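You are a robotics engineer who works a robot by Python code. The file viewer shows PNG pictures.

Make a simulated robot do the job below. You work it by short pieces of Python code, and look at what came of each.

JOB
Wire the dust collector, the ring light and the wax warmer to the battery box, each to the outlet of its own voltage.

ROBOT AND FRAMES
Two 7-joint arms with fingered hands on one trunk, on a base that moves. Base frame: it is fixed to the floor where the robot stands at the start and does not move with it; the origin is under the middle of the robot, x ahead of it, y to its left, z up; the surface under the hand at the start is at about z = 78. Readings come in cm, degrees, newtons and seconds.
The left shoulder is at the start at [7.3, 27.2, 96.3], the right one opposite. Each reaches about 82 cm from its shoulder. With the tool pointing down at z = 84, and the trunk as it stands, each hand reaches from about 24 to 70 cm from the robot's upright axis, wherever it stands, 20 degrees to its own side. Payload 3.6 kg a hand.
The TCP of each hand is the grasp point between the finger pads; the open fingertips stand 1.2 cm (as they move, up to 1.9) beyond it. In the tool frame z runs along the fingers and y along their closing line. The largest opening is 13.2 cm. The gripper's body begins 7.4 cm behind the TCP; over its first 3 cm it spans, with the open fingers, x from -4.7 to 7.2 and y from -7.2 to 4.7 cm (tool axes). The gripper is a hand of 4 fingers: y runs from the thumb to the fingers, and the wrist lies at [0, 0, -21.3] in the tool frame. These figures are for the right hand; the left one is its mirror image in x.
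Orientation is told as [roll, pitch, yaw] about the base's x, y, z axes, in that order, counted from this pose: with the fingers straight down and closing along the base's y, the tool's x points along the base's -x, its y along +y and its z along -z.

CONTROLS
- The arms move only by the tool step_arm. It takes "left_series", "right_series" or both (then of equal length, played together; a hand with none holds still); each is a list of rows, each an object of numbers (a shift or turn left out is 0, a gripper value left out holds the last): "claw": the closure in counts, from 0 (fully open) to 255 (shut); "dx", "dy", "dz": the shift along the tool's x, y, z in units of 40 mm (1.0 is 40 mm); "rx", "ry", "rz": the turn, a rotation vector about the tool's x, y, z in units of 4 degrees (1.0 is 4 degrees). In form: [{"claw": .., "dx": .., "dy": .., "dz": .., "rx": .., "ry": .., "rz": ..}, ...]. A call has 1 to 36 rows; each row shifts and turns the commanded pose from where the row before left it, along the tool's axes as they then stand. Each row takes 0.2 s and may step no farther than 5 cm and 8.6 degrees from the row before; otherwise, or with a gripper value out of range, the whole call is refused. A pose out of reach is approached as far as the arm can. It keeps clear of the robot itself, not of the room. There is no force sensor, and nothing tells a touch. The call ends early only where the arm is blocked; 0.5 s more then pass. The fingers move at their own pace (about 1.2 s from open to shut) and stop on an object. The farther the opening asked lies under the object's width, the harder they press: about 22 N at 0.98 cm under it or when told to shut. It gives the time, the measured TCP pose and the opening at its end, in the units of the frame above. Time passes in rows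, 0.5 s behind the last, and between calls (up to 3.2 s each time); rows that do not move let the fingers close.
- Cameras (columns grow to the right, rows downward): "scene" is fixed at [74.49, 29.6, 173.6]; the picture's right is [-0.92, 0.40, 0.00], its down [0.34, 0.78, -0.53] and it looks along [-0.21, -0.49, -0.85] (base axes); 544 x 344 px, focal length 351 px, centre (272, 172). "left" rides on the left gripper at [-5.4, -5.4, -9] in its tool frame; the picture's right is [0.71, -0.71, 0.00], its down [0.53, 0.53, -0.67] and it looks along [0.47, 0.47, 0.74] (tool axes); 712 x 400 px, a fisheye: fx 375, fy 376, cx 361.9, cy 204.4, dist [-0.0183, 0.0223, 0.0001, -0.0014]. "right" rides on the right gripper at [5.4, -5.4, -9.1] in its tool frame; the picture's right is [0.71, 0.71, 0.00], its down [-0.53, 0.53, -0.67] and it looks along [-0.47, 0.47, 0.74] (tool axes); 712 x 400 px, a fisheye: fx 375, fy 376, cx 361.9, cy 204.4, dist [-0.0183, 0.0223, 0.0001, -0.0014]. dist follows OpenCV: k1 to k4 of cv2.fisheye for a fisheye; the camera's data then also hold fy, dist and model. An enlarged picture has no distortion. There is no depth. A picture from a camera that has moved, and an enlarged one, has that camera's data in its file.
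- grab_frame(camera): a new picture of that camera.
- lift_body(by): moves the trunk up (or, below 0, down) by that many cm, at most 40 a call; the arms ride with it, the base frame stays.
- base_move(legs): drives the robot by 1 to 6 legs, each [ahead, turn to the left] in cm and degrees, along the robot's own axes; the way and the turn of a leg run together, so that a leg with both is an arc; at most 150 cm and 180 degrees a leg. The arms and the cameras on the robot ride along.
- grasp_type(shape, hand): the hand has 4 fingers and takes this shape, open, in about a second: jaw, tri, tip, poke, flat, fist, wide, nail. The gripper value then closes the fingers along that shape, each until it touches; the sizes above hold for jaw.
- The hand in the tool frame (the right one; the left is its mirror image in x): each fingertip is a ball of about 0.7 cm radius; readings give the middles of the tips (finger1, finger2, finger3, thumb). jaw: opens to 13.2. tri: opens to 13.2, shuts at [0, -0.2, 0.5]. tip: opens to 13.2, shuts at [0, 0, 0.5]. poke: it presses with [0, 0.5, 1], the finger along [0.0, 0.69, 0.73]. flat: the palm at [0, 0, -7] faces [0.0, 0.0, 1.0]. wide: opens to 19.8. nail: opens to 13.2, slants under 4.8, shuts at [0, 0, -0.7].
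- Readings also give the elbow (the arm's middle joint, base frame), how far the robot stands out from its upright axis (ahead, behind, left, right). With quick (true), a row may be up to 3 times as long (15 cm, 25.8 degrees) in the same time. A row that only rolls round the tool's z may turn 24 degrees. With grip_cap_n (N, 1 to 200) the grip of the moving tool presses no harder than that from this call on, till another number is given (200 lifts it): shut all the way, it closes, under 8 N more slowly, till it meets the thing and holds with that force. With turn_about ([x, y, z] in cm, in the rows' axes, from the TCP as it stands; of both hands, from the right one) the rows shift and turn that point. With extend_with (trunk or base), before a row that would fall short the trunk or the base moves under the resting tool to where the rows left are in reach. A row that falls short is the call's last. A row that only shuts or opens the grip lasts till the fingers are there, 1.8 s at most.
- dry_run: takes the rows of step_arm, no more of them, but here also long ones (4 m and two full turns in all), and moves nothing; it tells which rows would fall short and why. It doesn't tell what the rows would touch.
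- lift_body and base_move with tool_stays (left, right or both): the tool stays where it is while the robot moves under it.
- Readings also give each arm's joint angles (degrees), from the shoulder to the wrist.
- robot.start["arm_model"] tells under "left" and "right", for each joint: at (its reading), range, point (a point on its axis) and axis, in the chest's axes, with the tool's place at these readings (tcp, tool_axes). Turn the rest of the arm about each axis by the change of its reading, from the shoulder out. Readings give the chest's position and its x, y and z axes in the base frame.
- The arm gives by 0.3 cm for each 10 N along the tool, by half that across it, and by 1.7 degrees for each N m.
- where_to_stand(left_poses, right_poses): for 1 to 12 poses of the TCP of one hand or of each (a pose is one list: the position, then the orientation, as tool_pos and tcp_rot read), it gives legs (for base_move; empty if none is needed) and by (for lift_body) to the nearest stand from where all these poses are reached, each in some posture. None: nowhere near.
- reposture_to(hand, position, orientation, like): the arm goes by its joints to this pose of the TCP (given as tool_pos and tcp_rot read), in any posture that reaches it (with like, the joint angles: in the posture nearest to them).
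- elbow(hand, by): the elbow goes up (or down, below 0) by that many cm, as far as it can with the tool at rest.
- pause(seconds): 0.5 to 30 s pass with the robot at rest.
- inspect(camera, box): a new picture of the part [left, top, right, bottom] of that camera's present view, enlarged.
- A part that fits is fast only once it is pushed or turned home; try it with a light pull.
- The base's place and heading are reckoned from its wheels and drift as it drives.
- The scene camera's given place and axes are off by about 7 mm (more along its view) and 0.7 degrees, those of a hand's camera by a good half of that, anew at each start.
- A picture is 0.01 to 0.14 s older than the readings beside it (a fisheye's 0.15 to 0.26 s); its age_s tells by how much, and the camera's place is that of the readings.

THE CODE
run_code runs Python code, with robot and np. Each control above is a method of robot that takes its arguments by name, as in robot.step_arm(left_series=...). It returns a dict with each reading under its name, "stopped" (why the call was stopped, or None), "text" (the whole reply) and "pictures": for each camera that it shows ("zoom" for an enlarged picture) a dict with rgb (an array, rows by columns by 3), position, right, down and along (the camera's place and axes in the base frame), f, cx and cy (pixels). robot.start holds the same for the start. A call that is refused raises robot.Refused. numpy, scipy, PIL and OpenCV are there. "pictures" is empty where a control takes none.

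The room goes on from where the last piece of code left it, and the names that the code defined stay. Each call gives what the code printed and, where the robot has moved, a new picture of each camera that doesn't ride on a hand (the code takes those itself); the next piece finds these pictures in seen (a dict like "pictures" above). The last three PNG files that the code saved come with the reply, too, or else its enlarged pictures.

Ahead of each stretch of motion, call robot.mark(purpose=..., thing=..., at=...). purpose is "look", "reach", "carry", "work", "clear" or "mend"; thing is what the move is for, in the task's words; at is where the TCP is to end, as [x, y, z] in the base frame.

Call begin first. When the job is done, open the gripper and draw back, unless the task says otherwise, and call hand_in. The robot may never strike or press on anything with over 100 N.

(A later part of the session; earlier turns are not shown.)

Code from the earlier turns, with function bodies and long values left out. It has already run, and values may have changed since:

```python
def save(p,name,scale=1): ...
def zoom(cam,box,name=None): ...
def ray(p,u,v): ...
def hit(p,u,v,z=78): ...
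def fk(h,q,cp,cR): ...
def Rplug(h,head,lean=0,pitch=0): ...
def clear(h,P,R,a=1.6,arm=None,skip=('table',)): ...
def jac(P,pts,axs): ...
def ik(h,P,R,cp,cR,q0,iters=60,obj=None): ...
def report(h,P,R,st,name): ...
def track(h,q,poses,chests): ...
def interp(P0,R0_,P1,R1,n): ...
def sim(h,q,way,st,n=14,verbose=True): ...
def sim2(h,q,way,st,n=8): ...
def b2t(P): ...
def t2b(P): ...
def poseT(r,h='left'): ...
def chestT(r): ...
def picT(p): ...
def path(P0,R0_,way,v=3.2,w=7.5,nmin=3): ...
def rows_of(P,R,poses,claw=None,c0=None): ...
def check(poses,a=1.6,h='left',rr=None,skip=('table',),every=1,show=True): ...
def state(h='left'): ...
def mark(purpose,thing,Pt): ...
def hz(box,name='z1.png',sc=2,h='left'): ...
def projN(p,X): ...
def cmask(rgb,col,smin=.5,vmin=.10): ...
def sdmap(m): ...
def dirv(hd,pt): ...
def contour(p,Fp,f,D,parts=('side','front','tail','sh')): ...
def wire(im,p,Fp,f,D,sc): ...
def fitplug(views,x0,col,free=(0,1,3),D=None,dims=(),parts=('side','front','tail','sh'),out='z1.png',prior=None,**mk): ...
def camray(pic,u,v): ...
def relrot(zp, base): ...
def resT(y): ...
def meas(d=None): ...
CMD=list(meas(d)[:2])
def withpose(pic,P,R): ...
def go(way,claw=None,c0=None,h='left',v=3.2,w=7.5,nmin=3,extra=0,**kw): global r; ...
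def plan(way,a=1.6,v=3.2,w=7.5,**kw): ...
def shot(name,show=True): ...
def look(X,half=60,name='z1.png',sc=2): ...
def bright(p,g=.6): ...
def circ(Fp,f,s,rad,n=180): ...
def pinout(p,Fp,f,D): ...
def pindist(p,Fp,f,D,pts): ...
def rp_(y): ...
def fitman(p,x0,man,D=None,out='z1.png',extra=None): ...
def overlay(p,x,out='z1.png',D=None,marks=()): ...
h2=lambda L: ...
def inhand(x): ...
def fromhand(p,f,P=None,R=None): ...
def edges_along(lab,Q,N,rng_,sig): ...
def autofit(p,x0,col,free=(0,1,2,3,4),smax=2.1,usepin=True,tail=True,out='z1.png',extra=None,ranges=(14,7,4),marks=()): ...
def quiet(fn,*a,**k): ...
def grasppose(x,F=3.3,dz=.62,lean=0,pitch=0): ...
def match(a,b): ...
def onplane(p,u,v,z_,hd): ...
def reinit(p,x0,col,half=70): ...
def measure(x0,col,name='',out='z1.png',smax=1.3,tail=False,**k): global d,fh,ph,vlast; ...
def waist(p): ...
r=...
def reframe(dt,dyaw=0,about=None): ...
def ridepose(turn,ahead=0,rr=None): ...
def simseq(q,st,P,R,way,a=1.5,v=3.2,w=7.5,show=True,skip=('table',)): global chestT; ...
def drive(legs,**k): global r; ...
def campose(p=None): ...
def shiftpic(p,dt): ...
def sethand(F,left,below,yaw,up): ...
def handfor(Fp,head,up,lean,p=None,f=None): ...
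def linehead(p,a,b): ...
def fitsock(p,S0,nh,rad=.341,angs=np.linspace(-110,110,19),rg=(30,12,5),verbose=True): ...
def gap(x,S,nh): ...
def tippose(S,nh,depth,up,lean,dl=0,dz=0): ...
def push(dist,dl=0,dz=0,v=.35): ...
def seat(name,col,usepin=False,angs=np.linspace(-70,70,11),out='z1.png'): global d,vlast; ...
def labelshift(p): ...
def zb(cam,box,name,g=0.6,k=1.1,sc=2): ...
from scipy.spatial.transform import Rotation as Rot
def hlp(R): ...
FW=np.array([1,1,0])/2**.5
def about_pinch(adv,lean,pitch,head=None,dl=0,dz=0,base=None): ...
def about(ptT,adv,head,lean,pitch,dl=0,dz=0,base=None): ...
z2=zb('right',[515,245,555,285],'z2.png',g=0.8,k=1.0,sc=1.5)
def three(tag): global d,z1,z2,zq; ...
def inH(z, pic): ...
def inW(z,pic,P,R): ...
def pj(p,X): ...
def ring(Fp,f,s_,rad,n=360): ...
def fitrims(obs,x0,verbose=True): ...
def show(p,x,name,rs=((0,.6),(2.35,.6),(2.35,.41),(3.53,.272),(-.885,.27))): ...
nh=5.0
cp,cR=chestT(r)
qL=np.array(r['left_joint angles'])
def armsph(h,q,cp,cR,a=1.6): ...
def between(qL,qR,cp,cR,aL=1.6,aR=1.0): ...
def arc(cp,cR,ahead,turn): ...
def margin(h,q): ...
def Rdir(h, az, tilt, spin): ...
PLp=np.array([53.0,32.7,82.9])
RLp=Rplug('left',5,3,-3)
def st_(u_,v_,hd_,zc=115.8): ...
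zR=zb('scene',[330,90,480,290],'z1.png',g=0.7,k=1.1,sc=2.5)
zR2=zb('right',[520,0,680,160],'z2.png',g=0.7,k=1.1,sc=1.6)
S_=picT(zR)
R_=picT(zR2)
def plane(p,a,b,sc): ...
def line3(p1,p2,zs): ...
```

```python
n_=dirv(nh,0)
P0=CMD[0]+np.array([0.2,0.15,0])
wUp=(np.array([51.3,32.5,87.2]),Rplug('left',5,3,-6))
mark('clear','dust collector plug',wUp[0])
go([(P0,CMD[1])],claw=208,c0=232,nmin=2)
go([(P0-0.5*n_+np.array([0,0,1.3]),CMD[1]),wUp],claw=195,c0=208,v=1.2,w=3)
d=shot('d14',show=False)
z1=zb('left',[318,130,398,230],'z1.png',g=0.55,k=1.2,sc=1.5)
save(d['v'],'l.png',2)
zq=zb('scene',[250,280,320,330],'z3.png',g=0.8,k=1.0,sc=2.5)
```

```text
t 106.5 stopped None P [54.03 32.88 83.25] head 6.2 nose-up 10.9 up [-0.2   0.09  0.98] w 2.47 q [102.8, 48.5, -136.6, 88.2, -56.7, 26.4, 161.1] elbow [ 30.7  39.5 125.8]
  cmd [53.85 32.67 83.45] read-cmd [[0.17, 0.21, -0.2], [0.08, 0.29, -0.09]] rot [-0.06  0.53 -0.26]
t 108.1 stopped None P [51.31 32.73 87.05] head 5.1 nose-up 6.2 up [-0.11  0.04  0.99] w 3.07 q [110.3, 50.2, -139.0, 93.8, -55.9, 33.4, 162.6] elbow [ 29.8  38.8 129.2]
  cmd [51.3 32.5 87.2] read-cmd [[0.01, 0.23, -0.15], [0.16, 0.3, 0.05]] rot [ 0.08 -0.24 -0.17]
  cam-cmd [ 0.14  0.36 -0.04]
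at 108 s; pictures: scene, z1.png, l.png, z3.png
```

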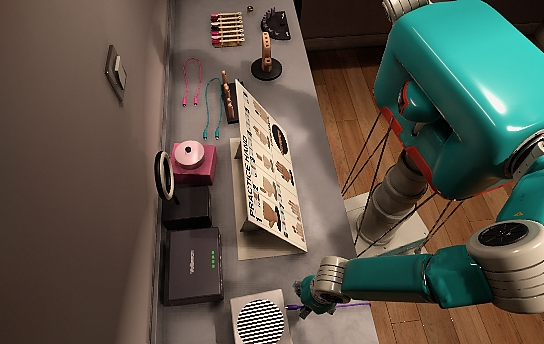

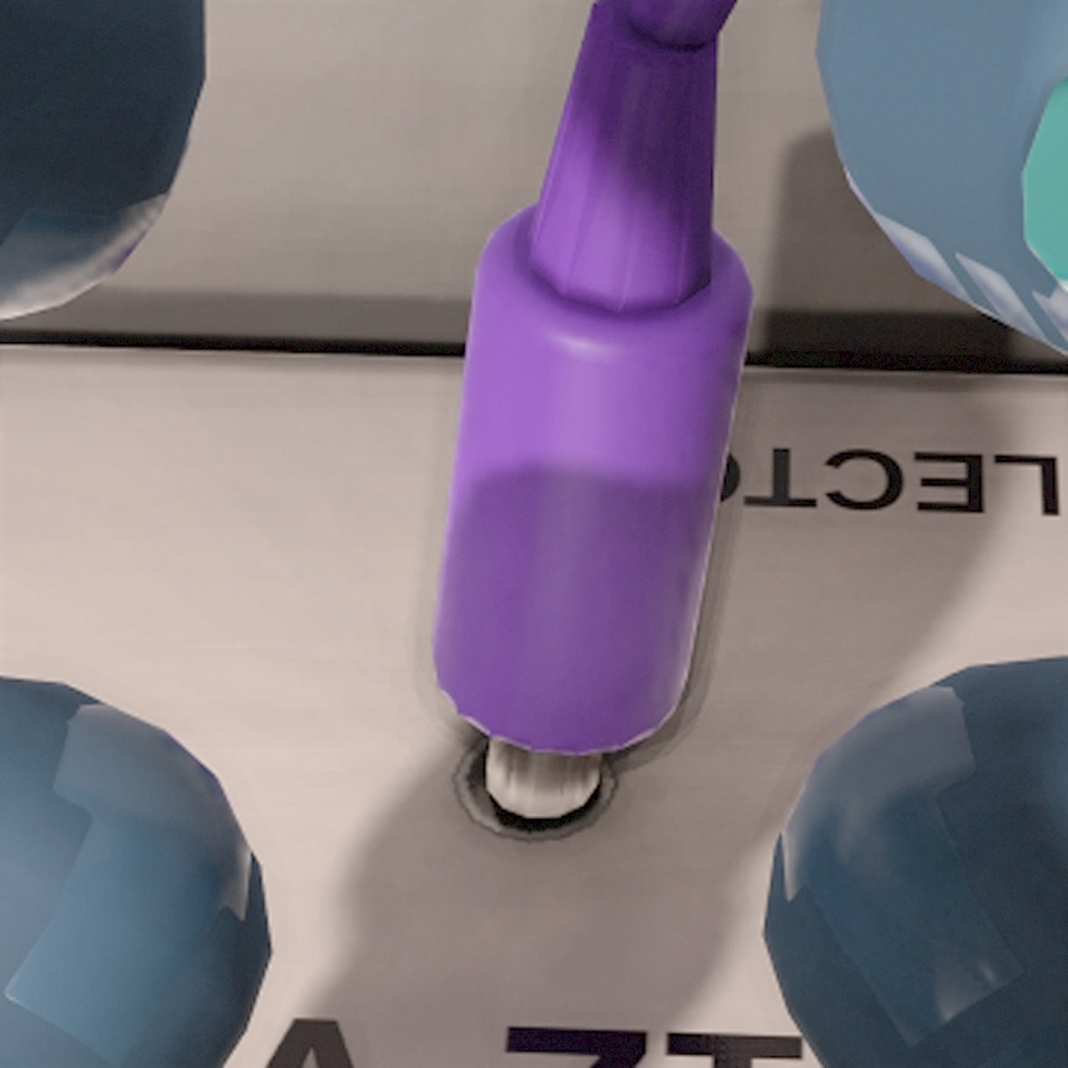

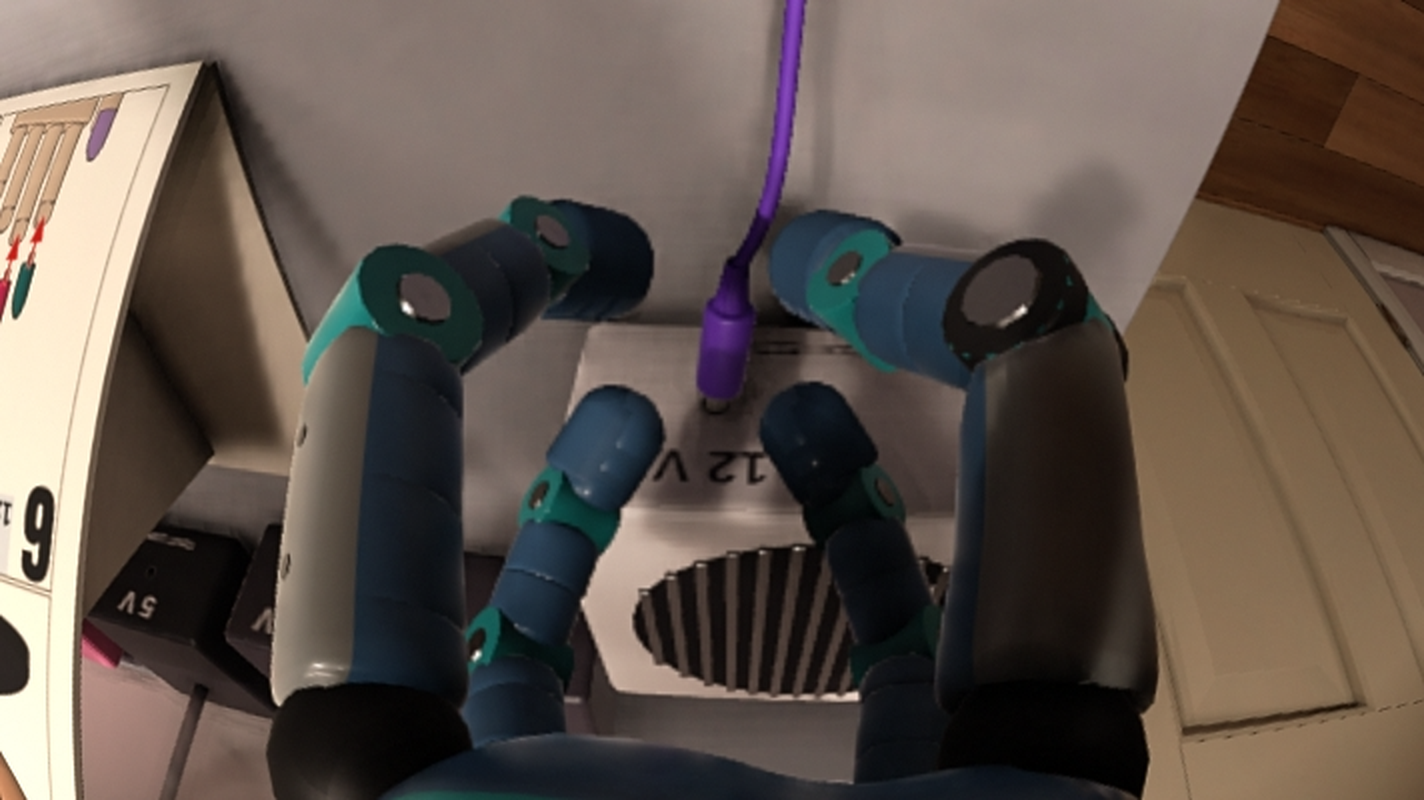

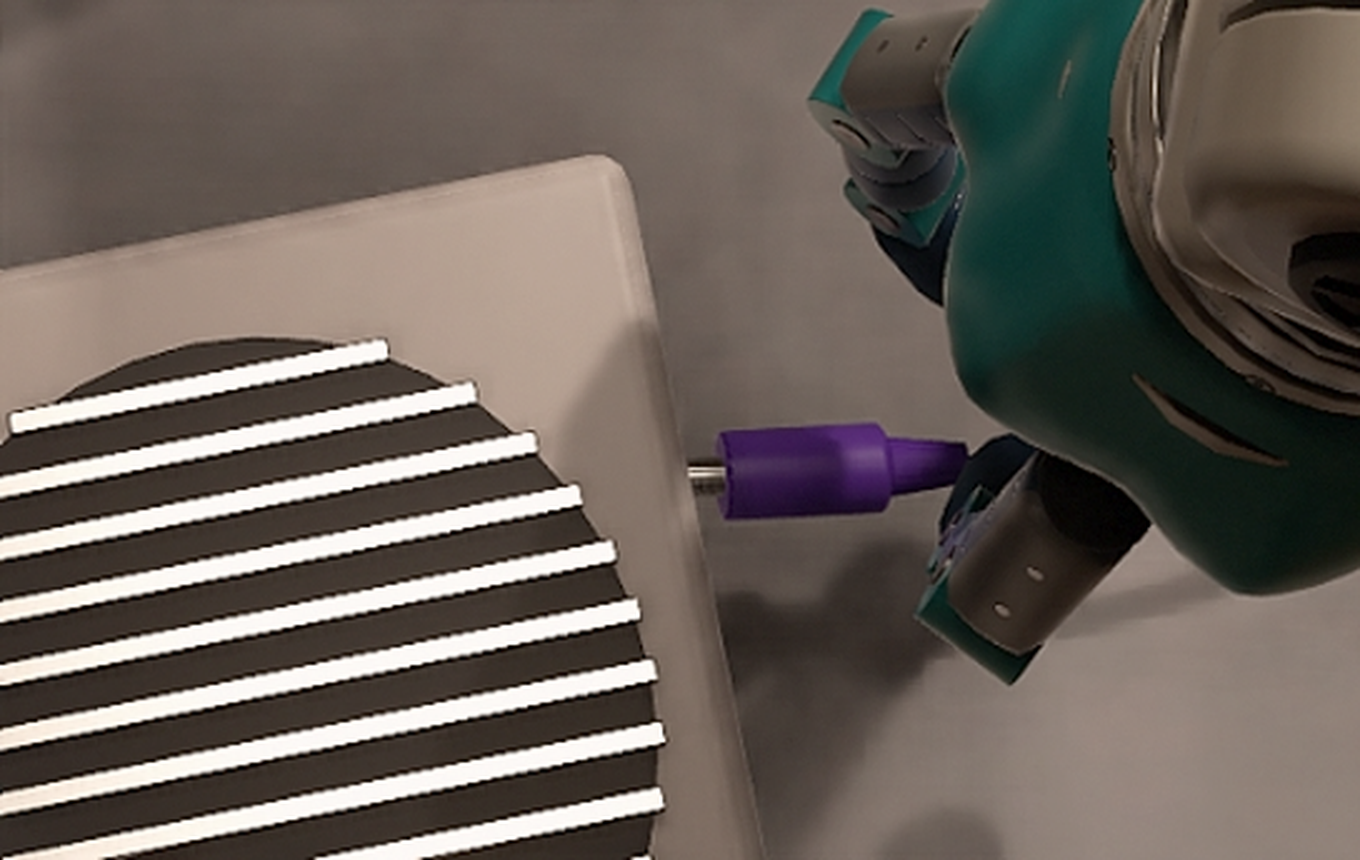

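```python
Pm,Rm=d['meas'][:2] if isinstance(d['meas'],(tuple,list)) else meas(d)[:2]
A1=inW(z1,d['pic'],Pm,Rm)
k_=2/1.5
obs=[(A1,0,0.6,k_*np.array([(440,688),(475,725),(530,750),(590,752),(645,735),(680,708)])),
     (A1,2.35,0.41,k_*np.array([(535,268),(565,298),(622,310),(680,304),(708,283)])),
     (A1,3.53,0.272,k_*np.array([(598,10),(655,60),(717,30)]))]
x=fitrims(obs[:2],np.array([57.1,33,82.3,-2,5]))
show(A1,x,'z1.png')
xP1=x.copy()
Sx=fitsock(A1,np.array([57.6,32.9,82.3]),nh)
print(Sx)
```

```text
[56.77 33.15 82.26 -1.44  7.24] [0. 0. 3. 1. 4. 2. 3. 4. 1. 0. 0.]
socket [57.58 33.1  82.25] score 0.7
[57.58 33.1  82.25]
at 108 s; pictures: z1.png
```

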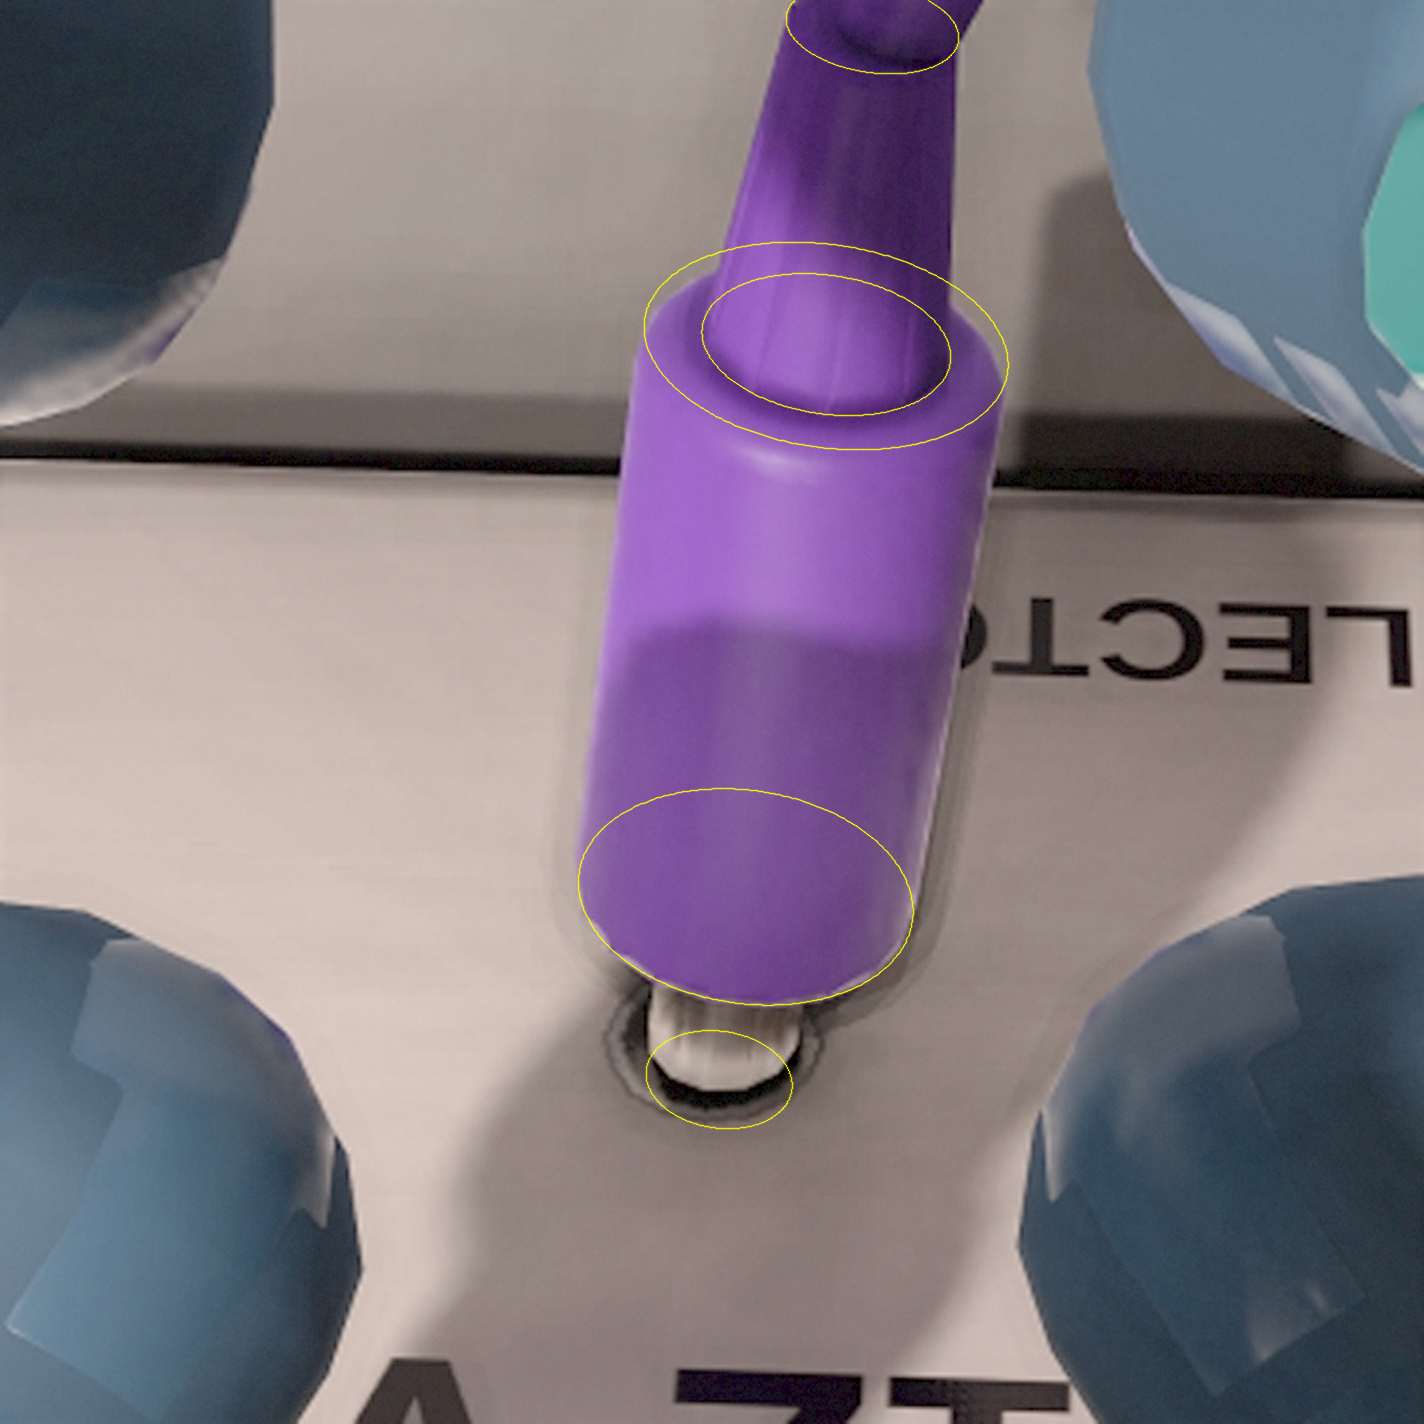

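```python
mark('reach','dust collector (to steady it)',np.array([67,34.5,86.8]))
drive([[0,31],[5.5,0]],tool_stays='left')
d=shot('d15',show=False)
save(d['v'],'l.png',1.5)
pr=robot.grab_frame(camera='right')['pictures']['right']; save(pr,'r.png',2)
zq=zb('scene',[250,280,320,330],'z3.png',g=0.8,k=1.0,sc=2.5)
print(poseT(r,'right'),r['right_joint angles'],chestT(r))
```

```text
t 115.0 stopped None P [51.89 32.47 87.14] head 4.6 nose-up 6.1 up [-0.11  0.04  0.99] w 3.07 q [105.5, 15.6, -120.0, 64.8, -50.3, 49.2, 147.6] elbow [ 24.4  35.1 123.1]
  base [12.83 -9.63 27.  ] [ 15.1  -4.7 116. ] read-cmd [[0.59, -0.03, -0.06], [0.23, 0.16, 0.18]] [ 0.09 -0.09 -0.64]
  cam-cmd [ 0.56 -0.06 -0.1 ]
(array([ 75.8 , -10.8 , 131.68]), array([[-0.72, -0.69, -0.01],
       [-0.69,  0.72, -0.  ],
       [ 0.01,  0.  , -1.  ]])) [148.7, 79.6, -124.1, 68.1, -55.1, 114.3, 100.6] (array([ 15.08,  -4.69, 116.  ]), array([[ 0.72, -0.7 ,  0.02],
       [ 0.7 ,  0.72,  0.02],
       [-0.03,  0.  ,  1.  ]]))
at 115 s; pictures: scene, l.png, r.png, z3.png
```

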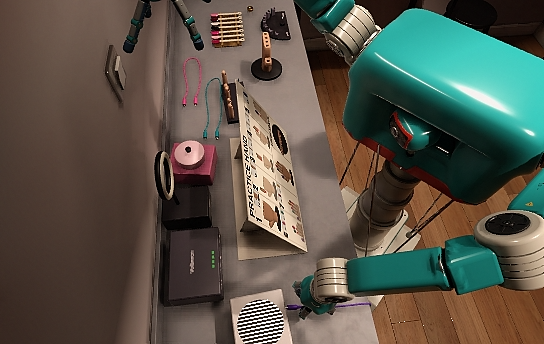

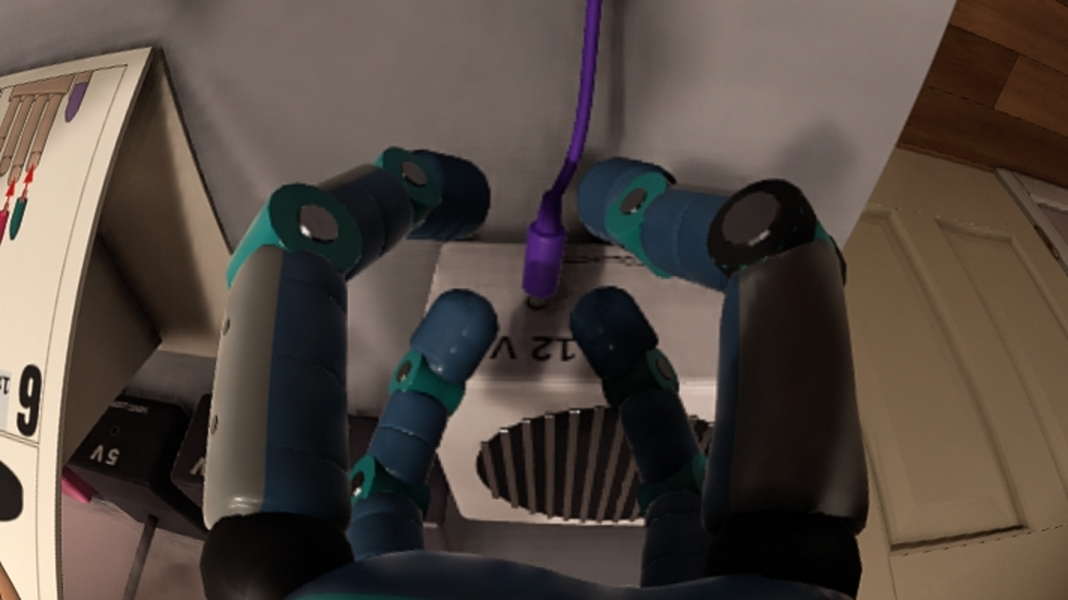

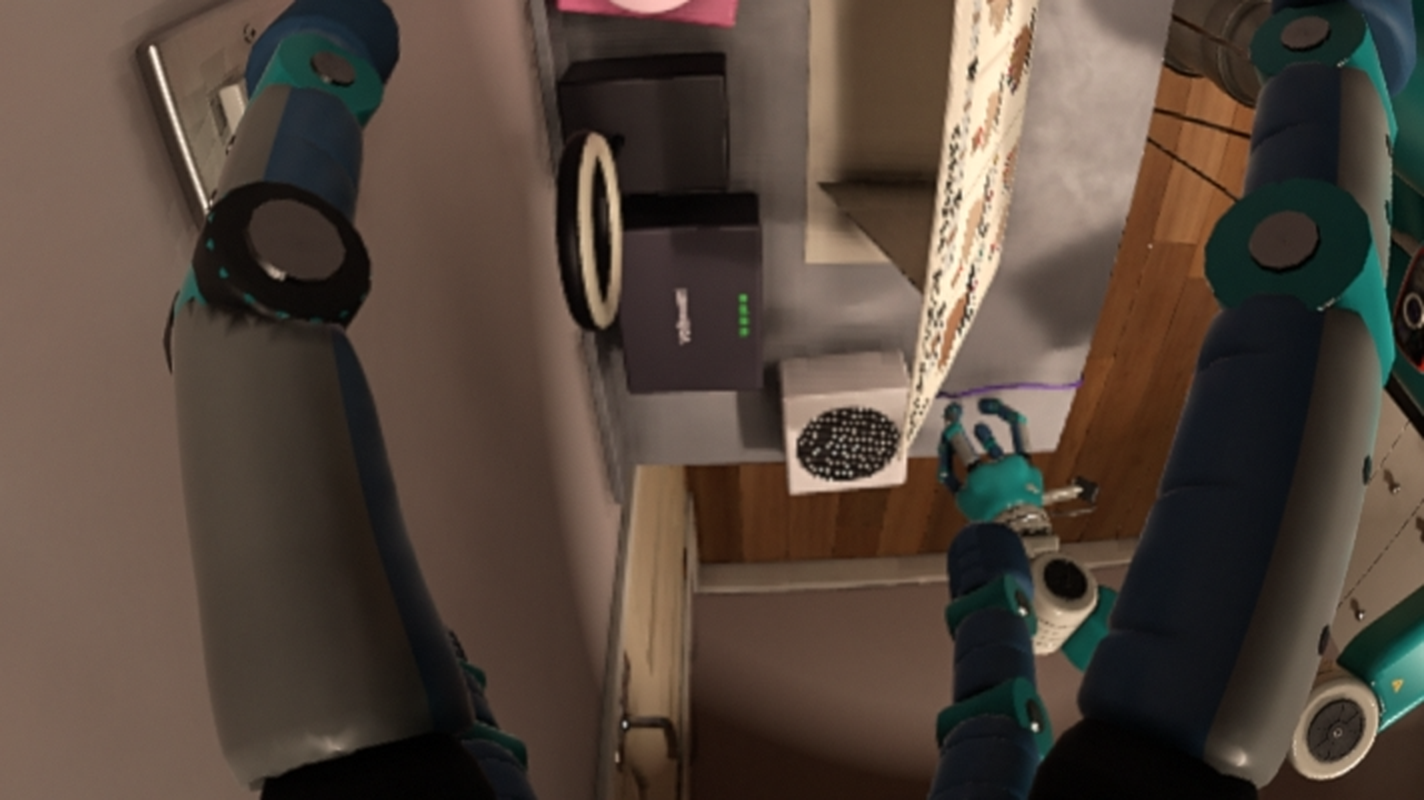

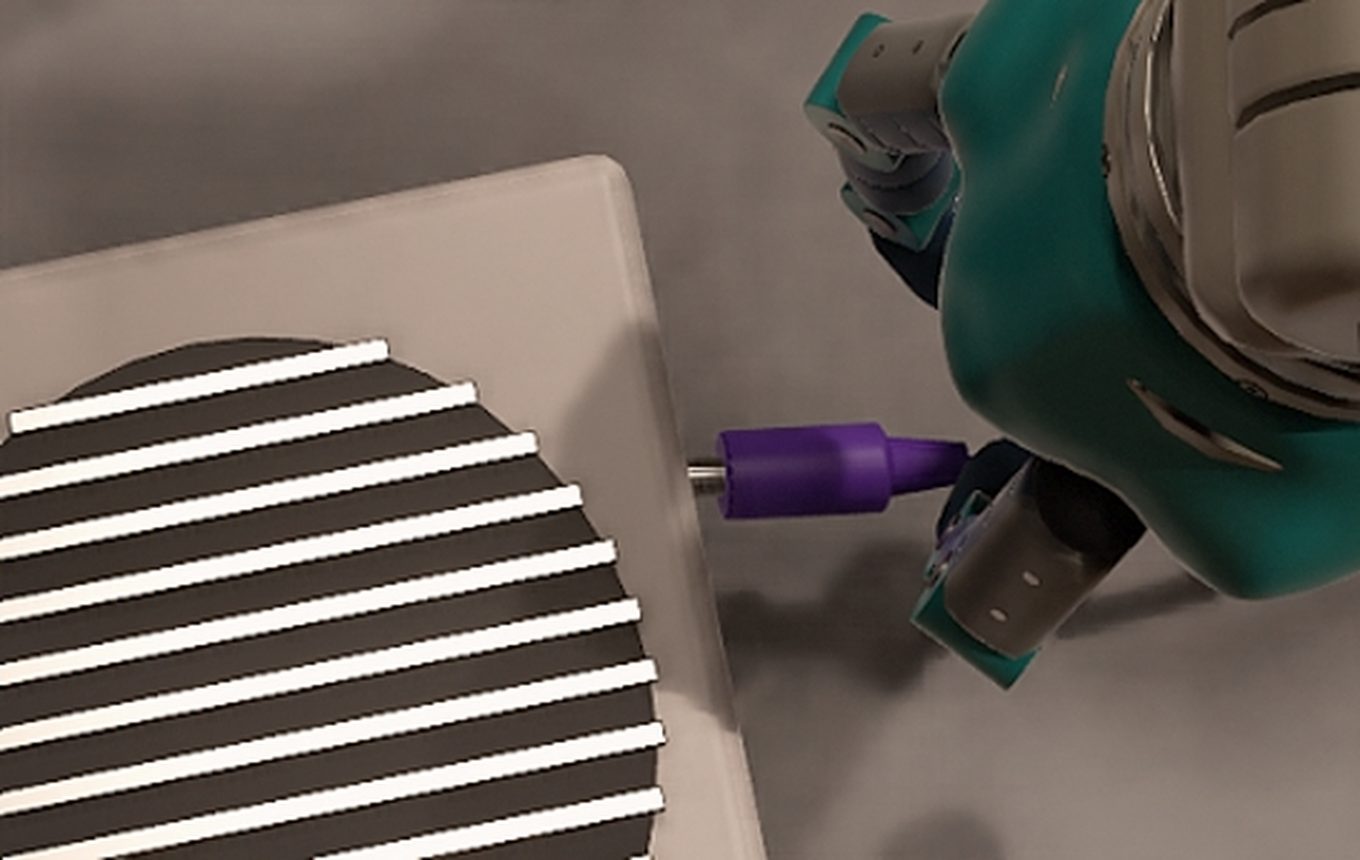

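```python
z1=zoom('left',[318,130,398,230])
Pm,Rm=campose()
A1=inW(z1,d['pic'],Pm,Rm)
S2_=fitsock(A1,Sx+np.array([0.4,-0.45,0]),nh)
print(Pm,CMD[0],S2_)
reframe(np.array([-0.35,0.48,0]))
CMD[0],CMD[1]=campose()
print(CMD[0],hlp(CMD[1]))
CMDR=list(poseT(r,'right'))
def goR(way,claw=None,c0=None,v=3.2,w=7.5,nmin=3,**kw):
    global r
    ps=path(CMDR[0],CMDR[1],way,v,w,nmin)
    rows=rows_of(CMDR[0],CMDR[1],ps,claw,c0)
    r=robot.step_arm(right_series=rows,**kw)
    CMDR[0],CMDR[1]=np.array(way[-1][0],float),way[-1][1]
    P,R=poseT(r,'right'); print('R t',r['clock'],r['stopped'],'P',P.round(2),'-cmd',(P-CMDR[0]).round(2),'q',r['right_joint angles'],'w',r['right_grip_width'])
Rr=Rdir('right',50,14,75)
Ptop=np.array([66.8,34.6,85.5])-1.25*Rr[:,2]
wayR=[(np.array([68,24,113]),Rdir('right',50,10,80)),(Ptop+np.array([0,0,12]),Rr),(Ptop+np.array([0,0,2.5]),Rr)]
ps=path(*CMDR,wayR,3.2,7.5)
check(ps,a=2.0,h='right')
cp,cR=chestT(r); q2=np.array(r['right_joint angles']); qL=np.array(r['left_joint angles'])
bt=[]
for P_,R_ in ps+[(Ptop,Rr)]:
    q2,e=ik('right',P_,R_,cp,cR,q2); bt.append(between(qL,q2,cp,cR))
qLp,e=ik('left',np.array([53.9,32.9,82.9]),Rplug('left',5,2,-6),cp,cR,qL)
print(np.round(bt,1),between(qLp,q2,cp,cR),qLp,q2)
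```

```text
socket [57.98 32.69 82.16] score 0.68
[51.86 32.44 87.1 ] [51.3 32.5 87.2] [57.98 32.69 82.16]
[51.51 32.92 87.1 ] [ 4.34  3.   -6.15]
rows 23 ikerr 0.01 limit margin 2 q [  99.   12. -123.   37.  -51.   55.  140.] elbow [ 55.   4. 119.] [(2.3, ('dust', 'fing'), 22), (3.9, ('poster', 'cam'), 19), (5.3, ('poster', 'fore'), 22), (6.2, ('bat', 'fing'), 22), (7.5, ('poster', 'fing'), 13)]
[44.  44.  42.9 39.8 36.8 33.8 30.9 28.  25.2 22.6 20.1 17.8 15.7 13.8
 12.2 11.   9.8  8.7  8.5  7.8  7.6  7.   6.9  6.9] 4.5057429689631885 [  97.94    6.54 -119.99   48.28  -50.27   52.27  143.63] [  95.87   10.33 -122.84   33.89  -51.36   53.89  138.88]
at 115 s; pictures: 242_zoom.png
```

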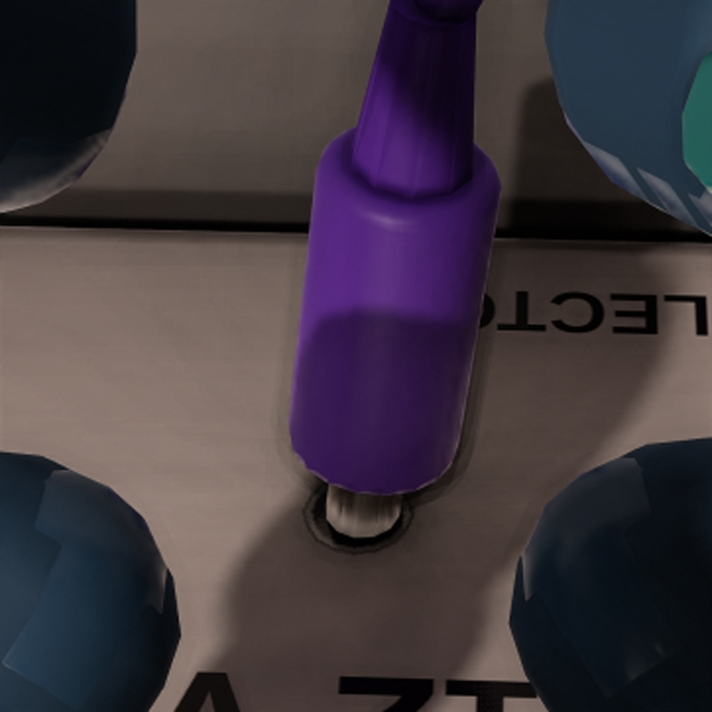

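```python
mark('reach','dust collector (to steady it)',wayR[-1][0])
r=robot.grasp_type(shape='jaw',hand='right')
goR(wayR,claw=245,c0=130,grip_cap_n=200)
pr=robot.grab_frame(camera='right')['pictures']['right']; save(pr,'r.png',2)
d=shot('d16',show=False); save(d['v'],'l.png',2)
print(r['right_fingertips'])
```

```text
R t 121.5 None P [66.69 34.5  89.54] -cmd [0.09 0.13 0.33] q [99.1, 13.0, -120.1, 37.9, -53.5, 55.8, 140.8] w 0.68
  cam-cmd [ 0.04  0.02 -0.03]
[[1.0, -0.04, 0.48], [0.02, 0.86, 0.5], [-1.06, 0.0, 0.47], [-0.03, -0.86, 0.47]]
at 122 s; pictures: scene, r.png, l.png
```

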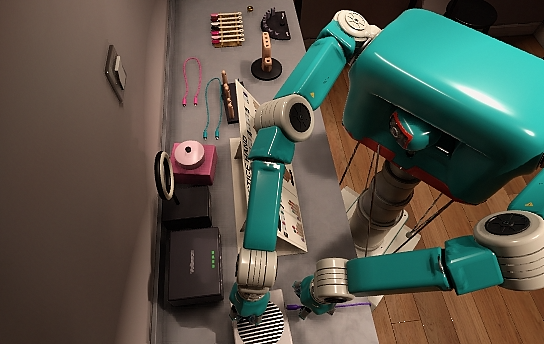

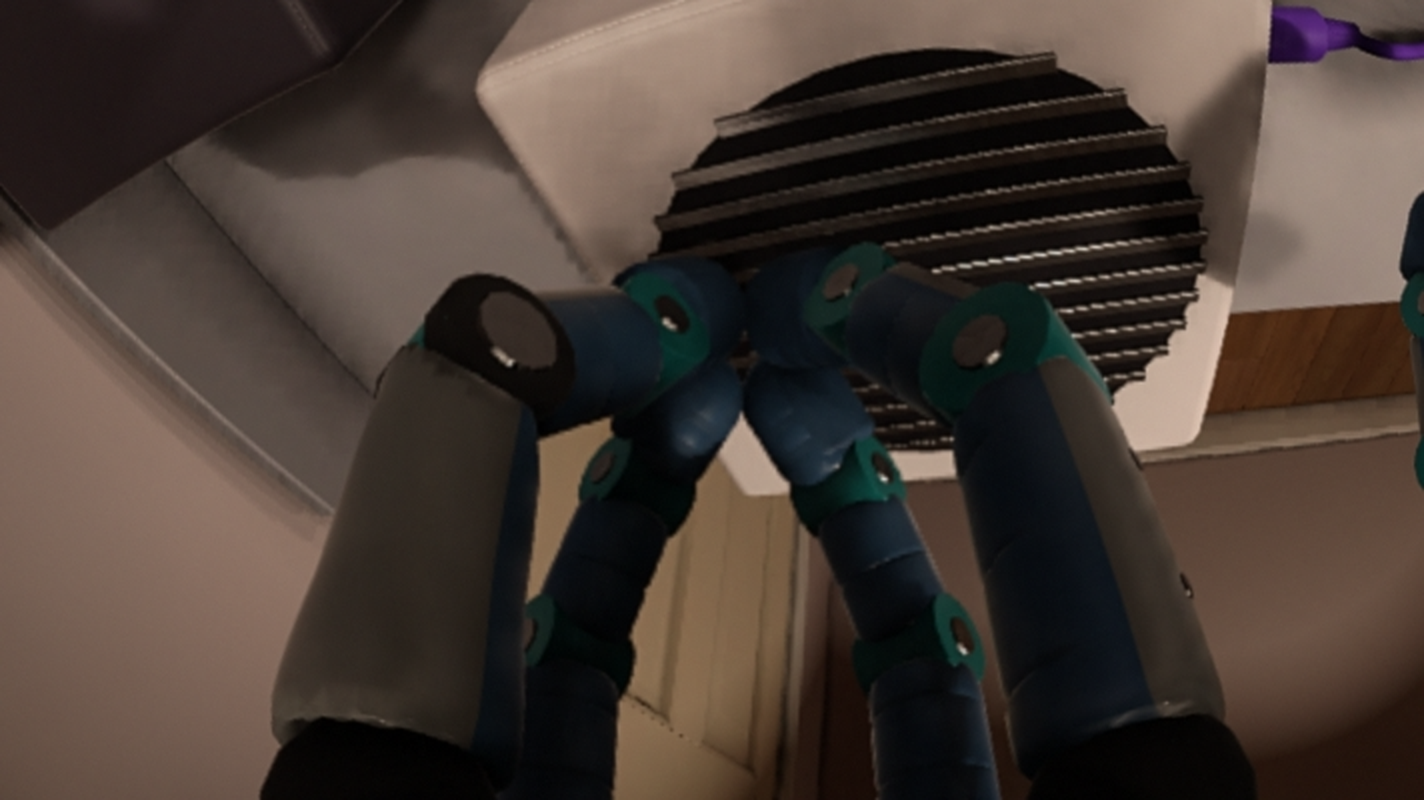

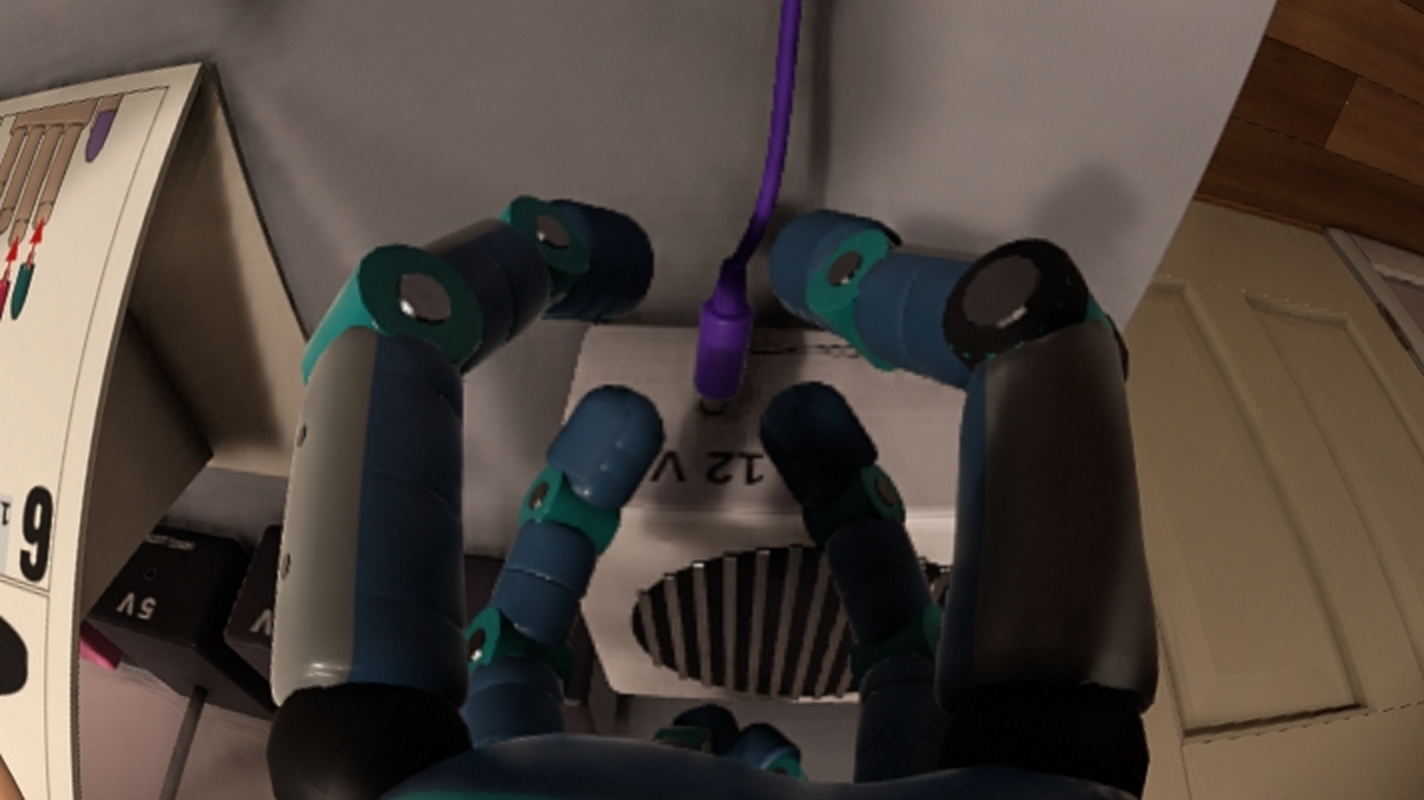

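```python
def go2(wayL,wayR,n_,clawL=None,c0L=None,clawR=None,c0R=None,**kw):
    """both hands together, n_ rows"""
    global r
    def res(C,way):
        ps=[(C[0],C[1])]+path(C[0],C[1],way,0.25,1.0,3)
        idx=np.round(np.linspace(0,len(ps)-1,n_+1)).astype(int)[1:]
        return [ps[i] for i in idx]
    rl=rows_of(CMD[0],CMD[1],res(CMD,wayL),clawL,c0L); rr=rows_of(CMDR[0],CMDR[1],res(CMDR,wayR),clawR,c0R)
    r=robot.step_arm(left_series=rl,right_series=rr,**kw)
    CMD[0],CMD[1]=np.array(wayL[-1][0],float),wayL[-1][1]; CMDR[0],CMDR[1]=np.array(wayR[-1][0],float),wayR[-1][1]
    for h_,C in (('left',CMD),('right',CMDR)):
        P,R=poseT(r,h_); print(h_,'t',r['clock'],r['stopped'],'P',P.round(2),'-cmd',(P-C[0]).round(2),'q',r[h_+'_joint angles'],'w',r[h_+'_grip_width'])
Sx=np.array([57.6,33.13,82.22])
RL=Rplug('left',4,2,-6)
sh=np.array([54.47,33.0,81.97])
PLg=sh-RL@(1.6*FW+np.array([0,0,0.55]))
print(PLg)
mark('reach','dust collector plug',PLg)
go2([(PLg+np.array([-0.3,0,1.8]),RL),(PLg,RL)],[(np.array([CMDR[0][0],CMDR[0][1],86.1]),CMDR[1])],7,clawL=205,c0L=195)
three('d17')
pr=robot.grab_frame(camera='right')['pictures']['right']; save(pr,'z2.png',1.5)
```

```text
[52.82 32.9  82.35]
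left t 124.1 None P [52.72 32.99 82.24] -cmd [-0.1   0.09 -0.11] q [98.8, 9.1, -120.9, 54.0, -51.2, 49.6, 144.6] w 2.5
right t 124.1 None P [66.71 34.39 86.98] -cmd [0.11 0.02 0.88] q [95.9, 10.8, -120.5, 34.4, -54.3, 54.5, 140.2] w 0.77
  cam-cmd [ 0.04 -0.04 -0.07]
at 124 s; pictures: scene, z1.png, z3.png, z2.png
```

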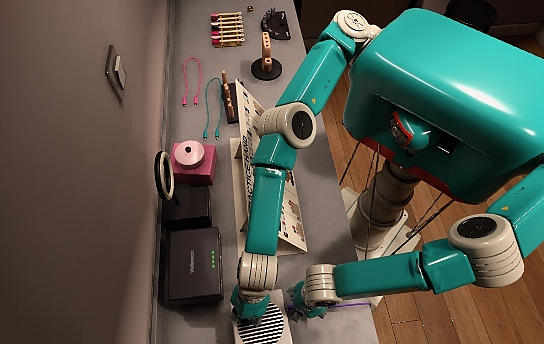

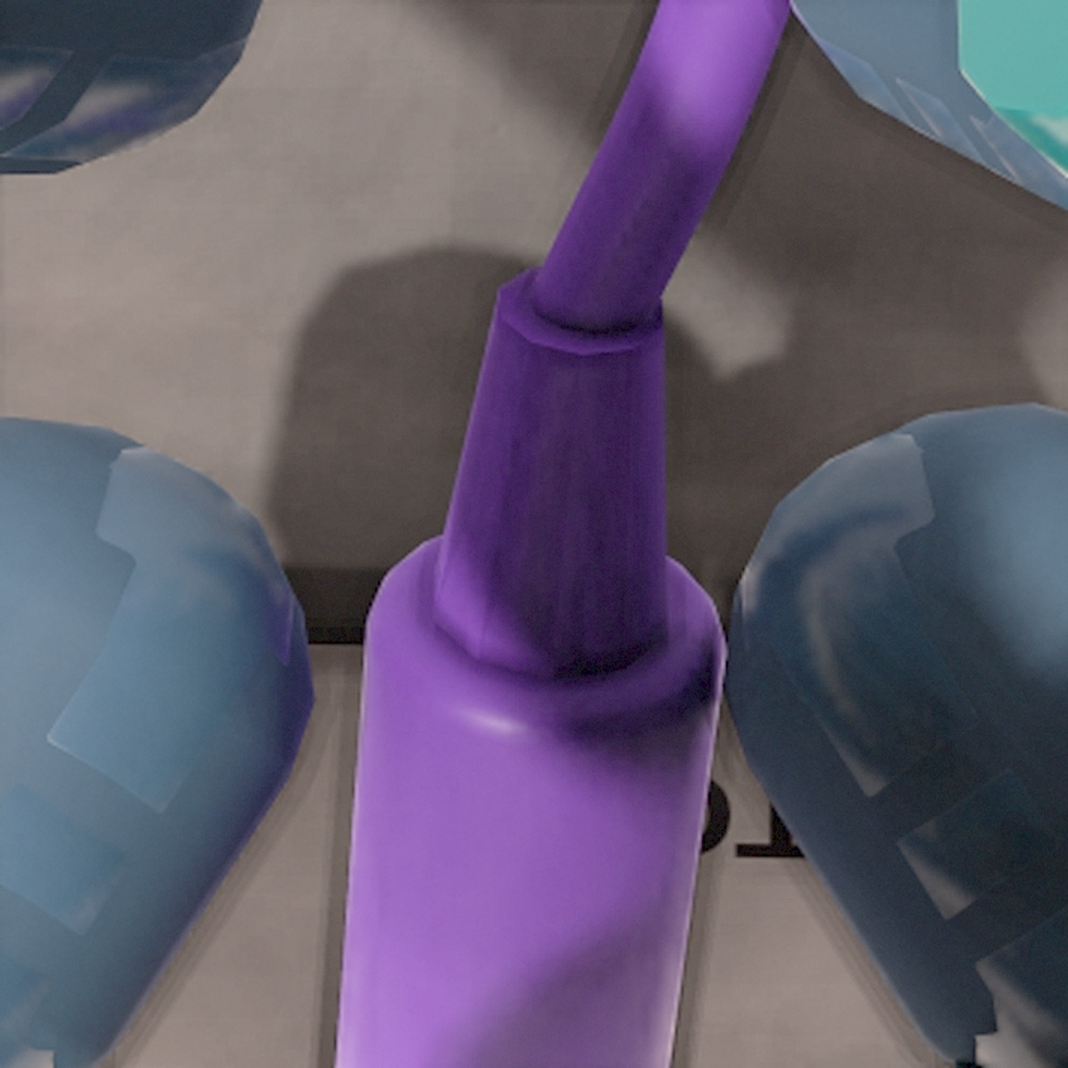

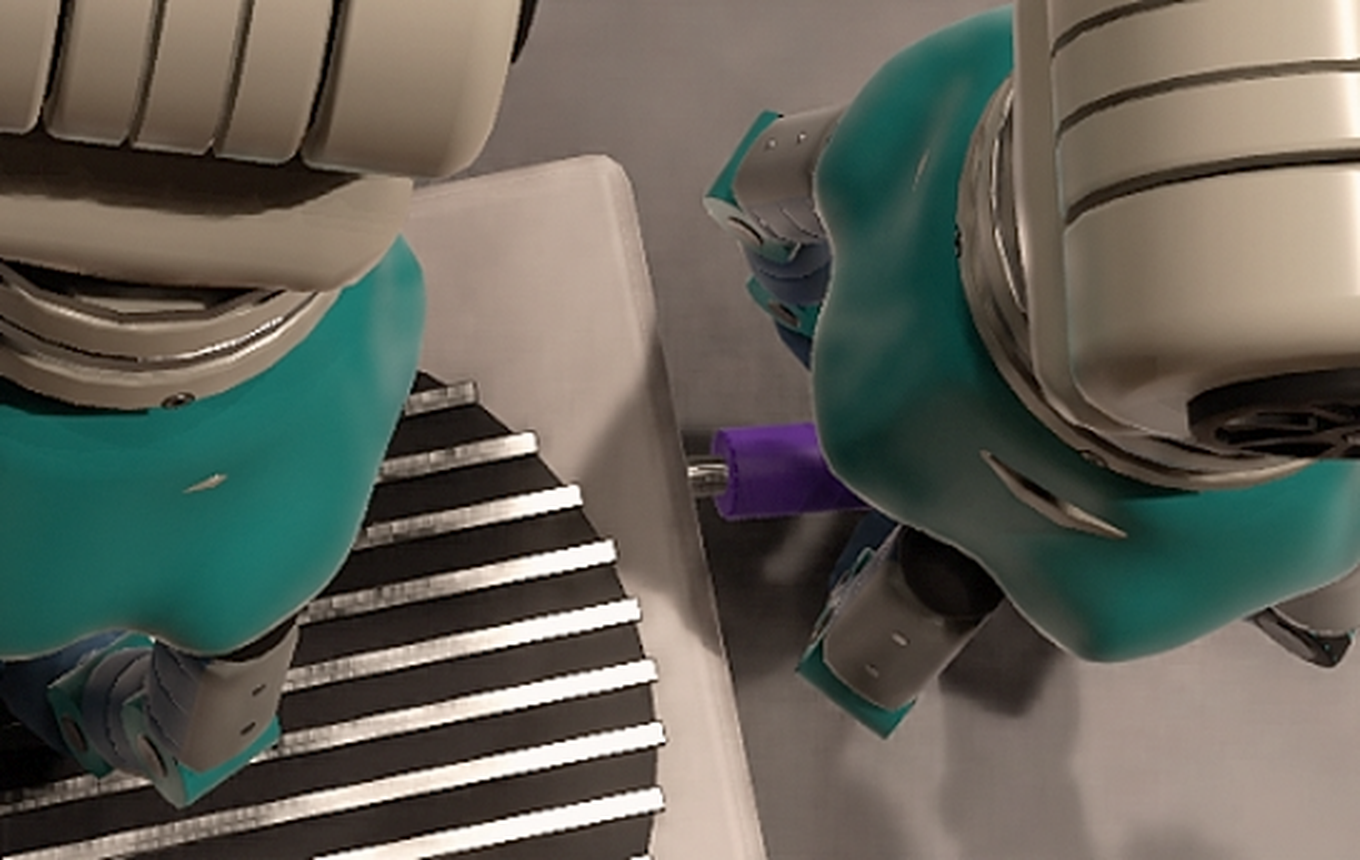

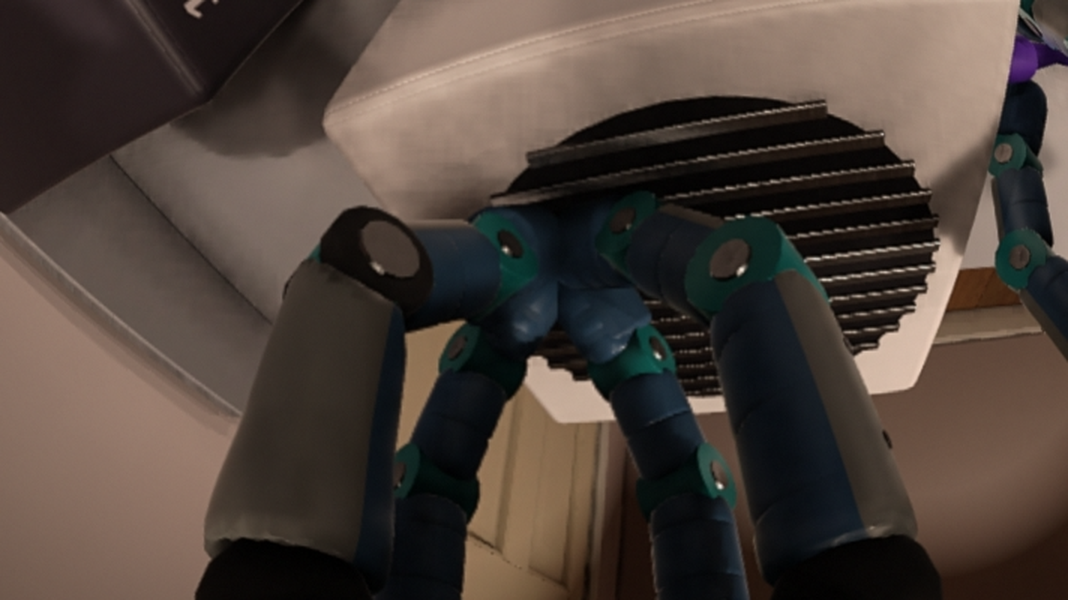

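```python
mark('work','dust collector plug',CMD[0]+np.array([1,0,0.3]))
go([(CMD[0],CMD[1])],claw=240,c0=222,nmin=3,grip_cap_n=14)
print(r['left_fingertips'])
go([(CMD[0]+np.array([0.15,-0.1,0.3]),Rplug('left',5,2,-6))],v=0.2,nmin=2)
print(r['left_fingertips'])
def three(tag):
    global d,z1,z2,zq
    d=shot(tag,show=False)
    z1=zb('left',[318,170,398,270],'z1.png',g=0.55,k=1.2,sc=1.5)
    zq=zb('scene',[250,280,320,330],'z3.png',g=0.8,k=1.0,sc=2.5)
three('d18')
```

```text
t 125.6 stopped None P [52.98 33.02 82.16] head 4.3 nose-up 6.0 up [-0.11  0.03  0.99] w 0.8 q [98.8, 8.9, -120.9, 53.8, -51.2, 49.6, 144.6] elbow [ 25.8  34.  118.3]
  cmd [52.82 32.9  82.35] read-cmd [[0.15, 0.12, -0.19], [0.03, -0.02, 0.14]] rot [ 0.02  0.01 -0.02]
[[-1.14, -0.03, 0.46], [0.01, 1.08, 0.52], [1.15, -0.02, 0.46], [0.02, -1.11, 0.52]]
t 126.6 stopped None P [52.93 32.97 82.6 ] head 5.2 nose-up 6.1 up [-0.11  0.02  0.99] w 0.78 q [99.3, 9.0, -121.0, 54.1, -51.0, 49.7, 145.7] elbow [ 25.9  33.7 118.6]
  cmd [52.97 32.8  82.65] read-cmd [[-0.05, 0.17, -0.05], [-0.08, 0.08, 0.17]] rot [ 0.15  0.   -0.09]
[[-1.14, -0.03, 0.46], [0.01, 1.08, 0.52], [1.15, -0.02, 0.46], [0.02, -1.11, 0.52]]
  cam-cmd [-0.11  0.18 -0.1 ]
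at 127 s; pictures: scene, z1.png, z3.png
```

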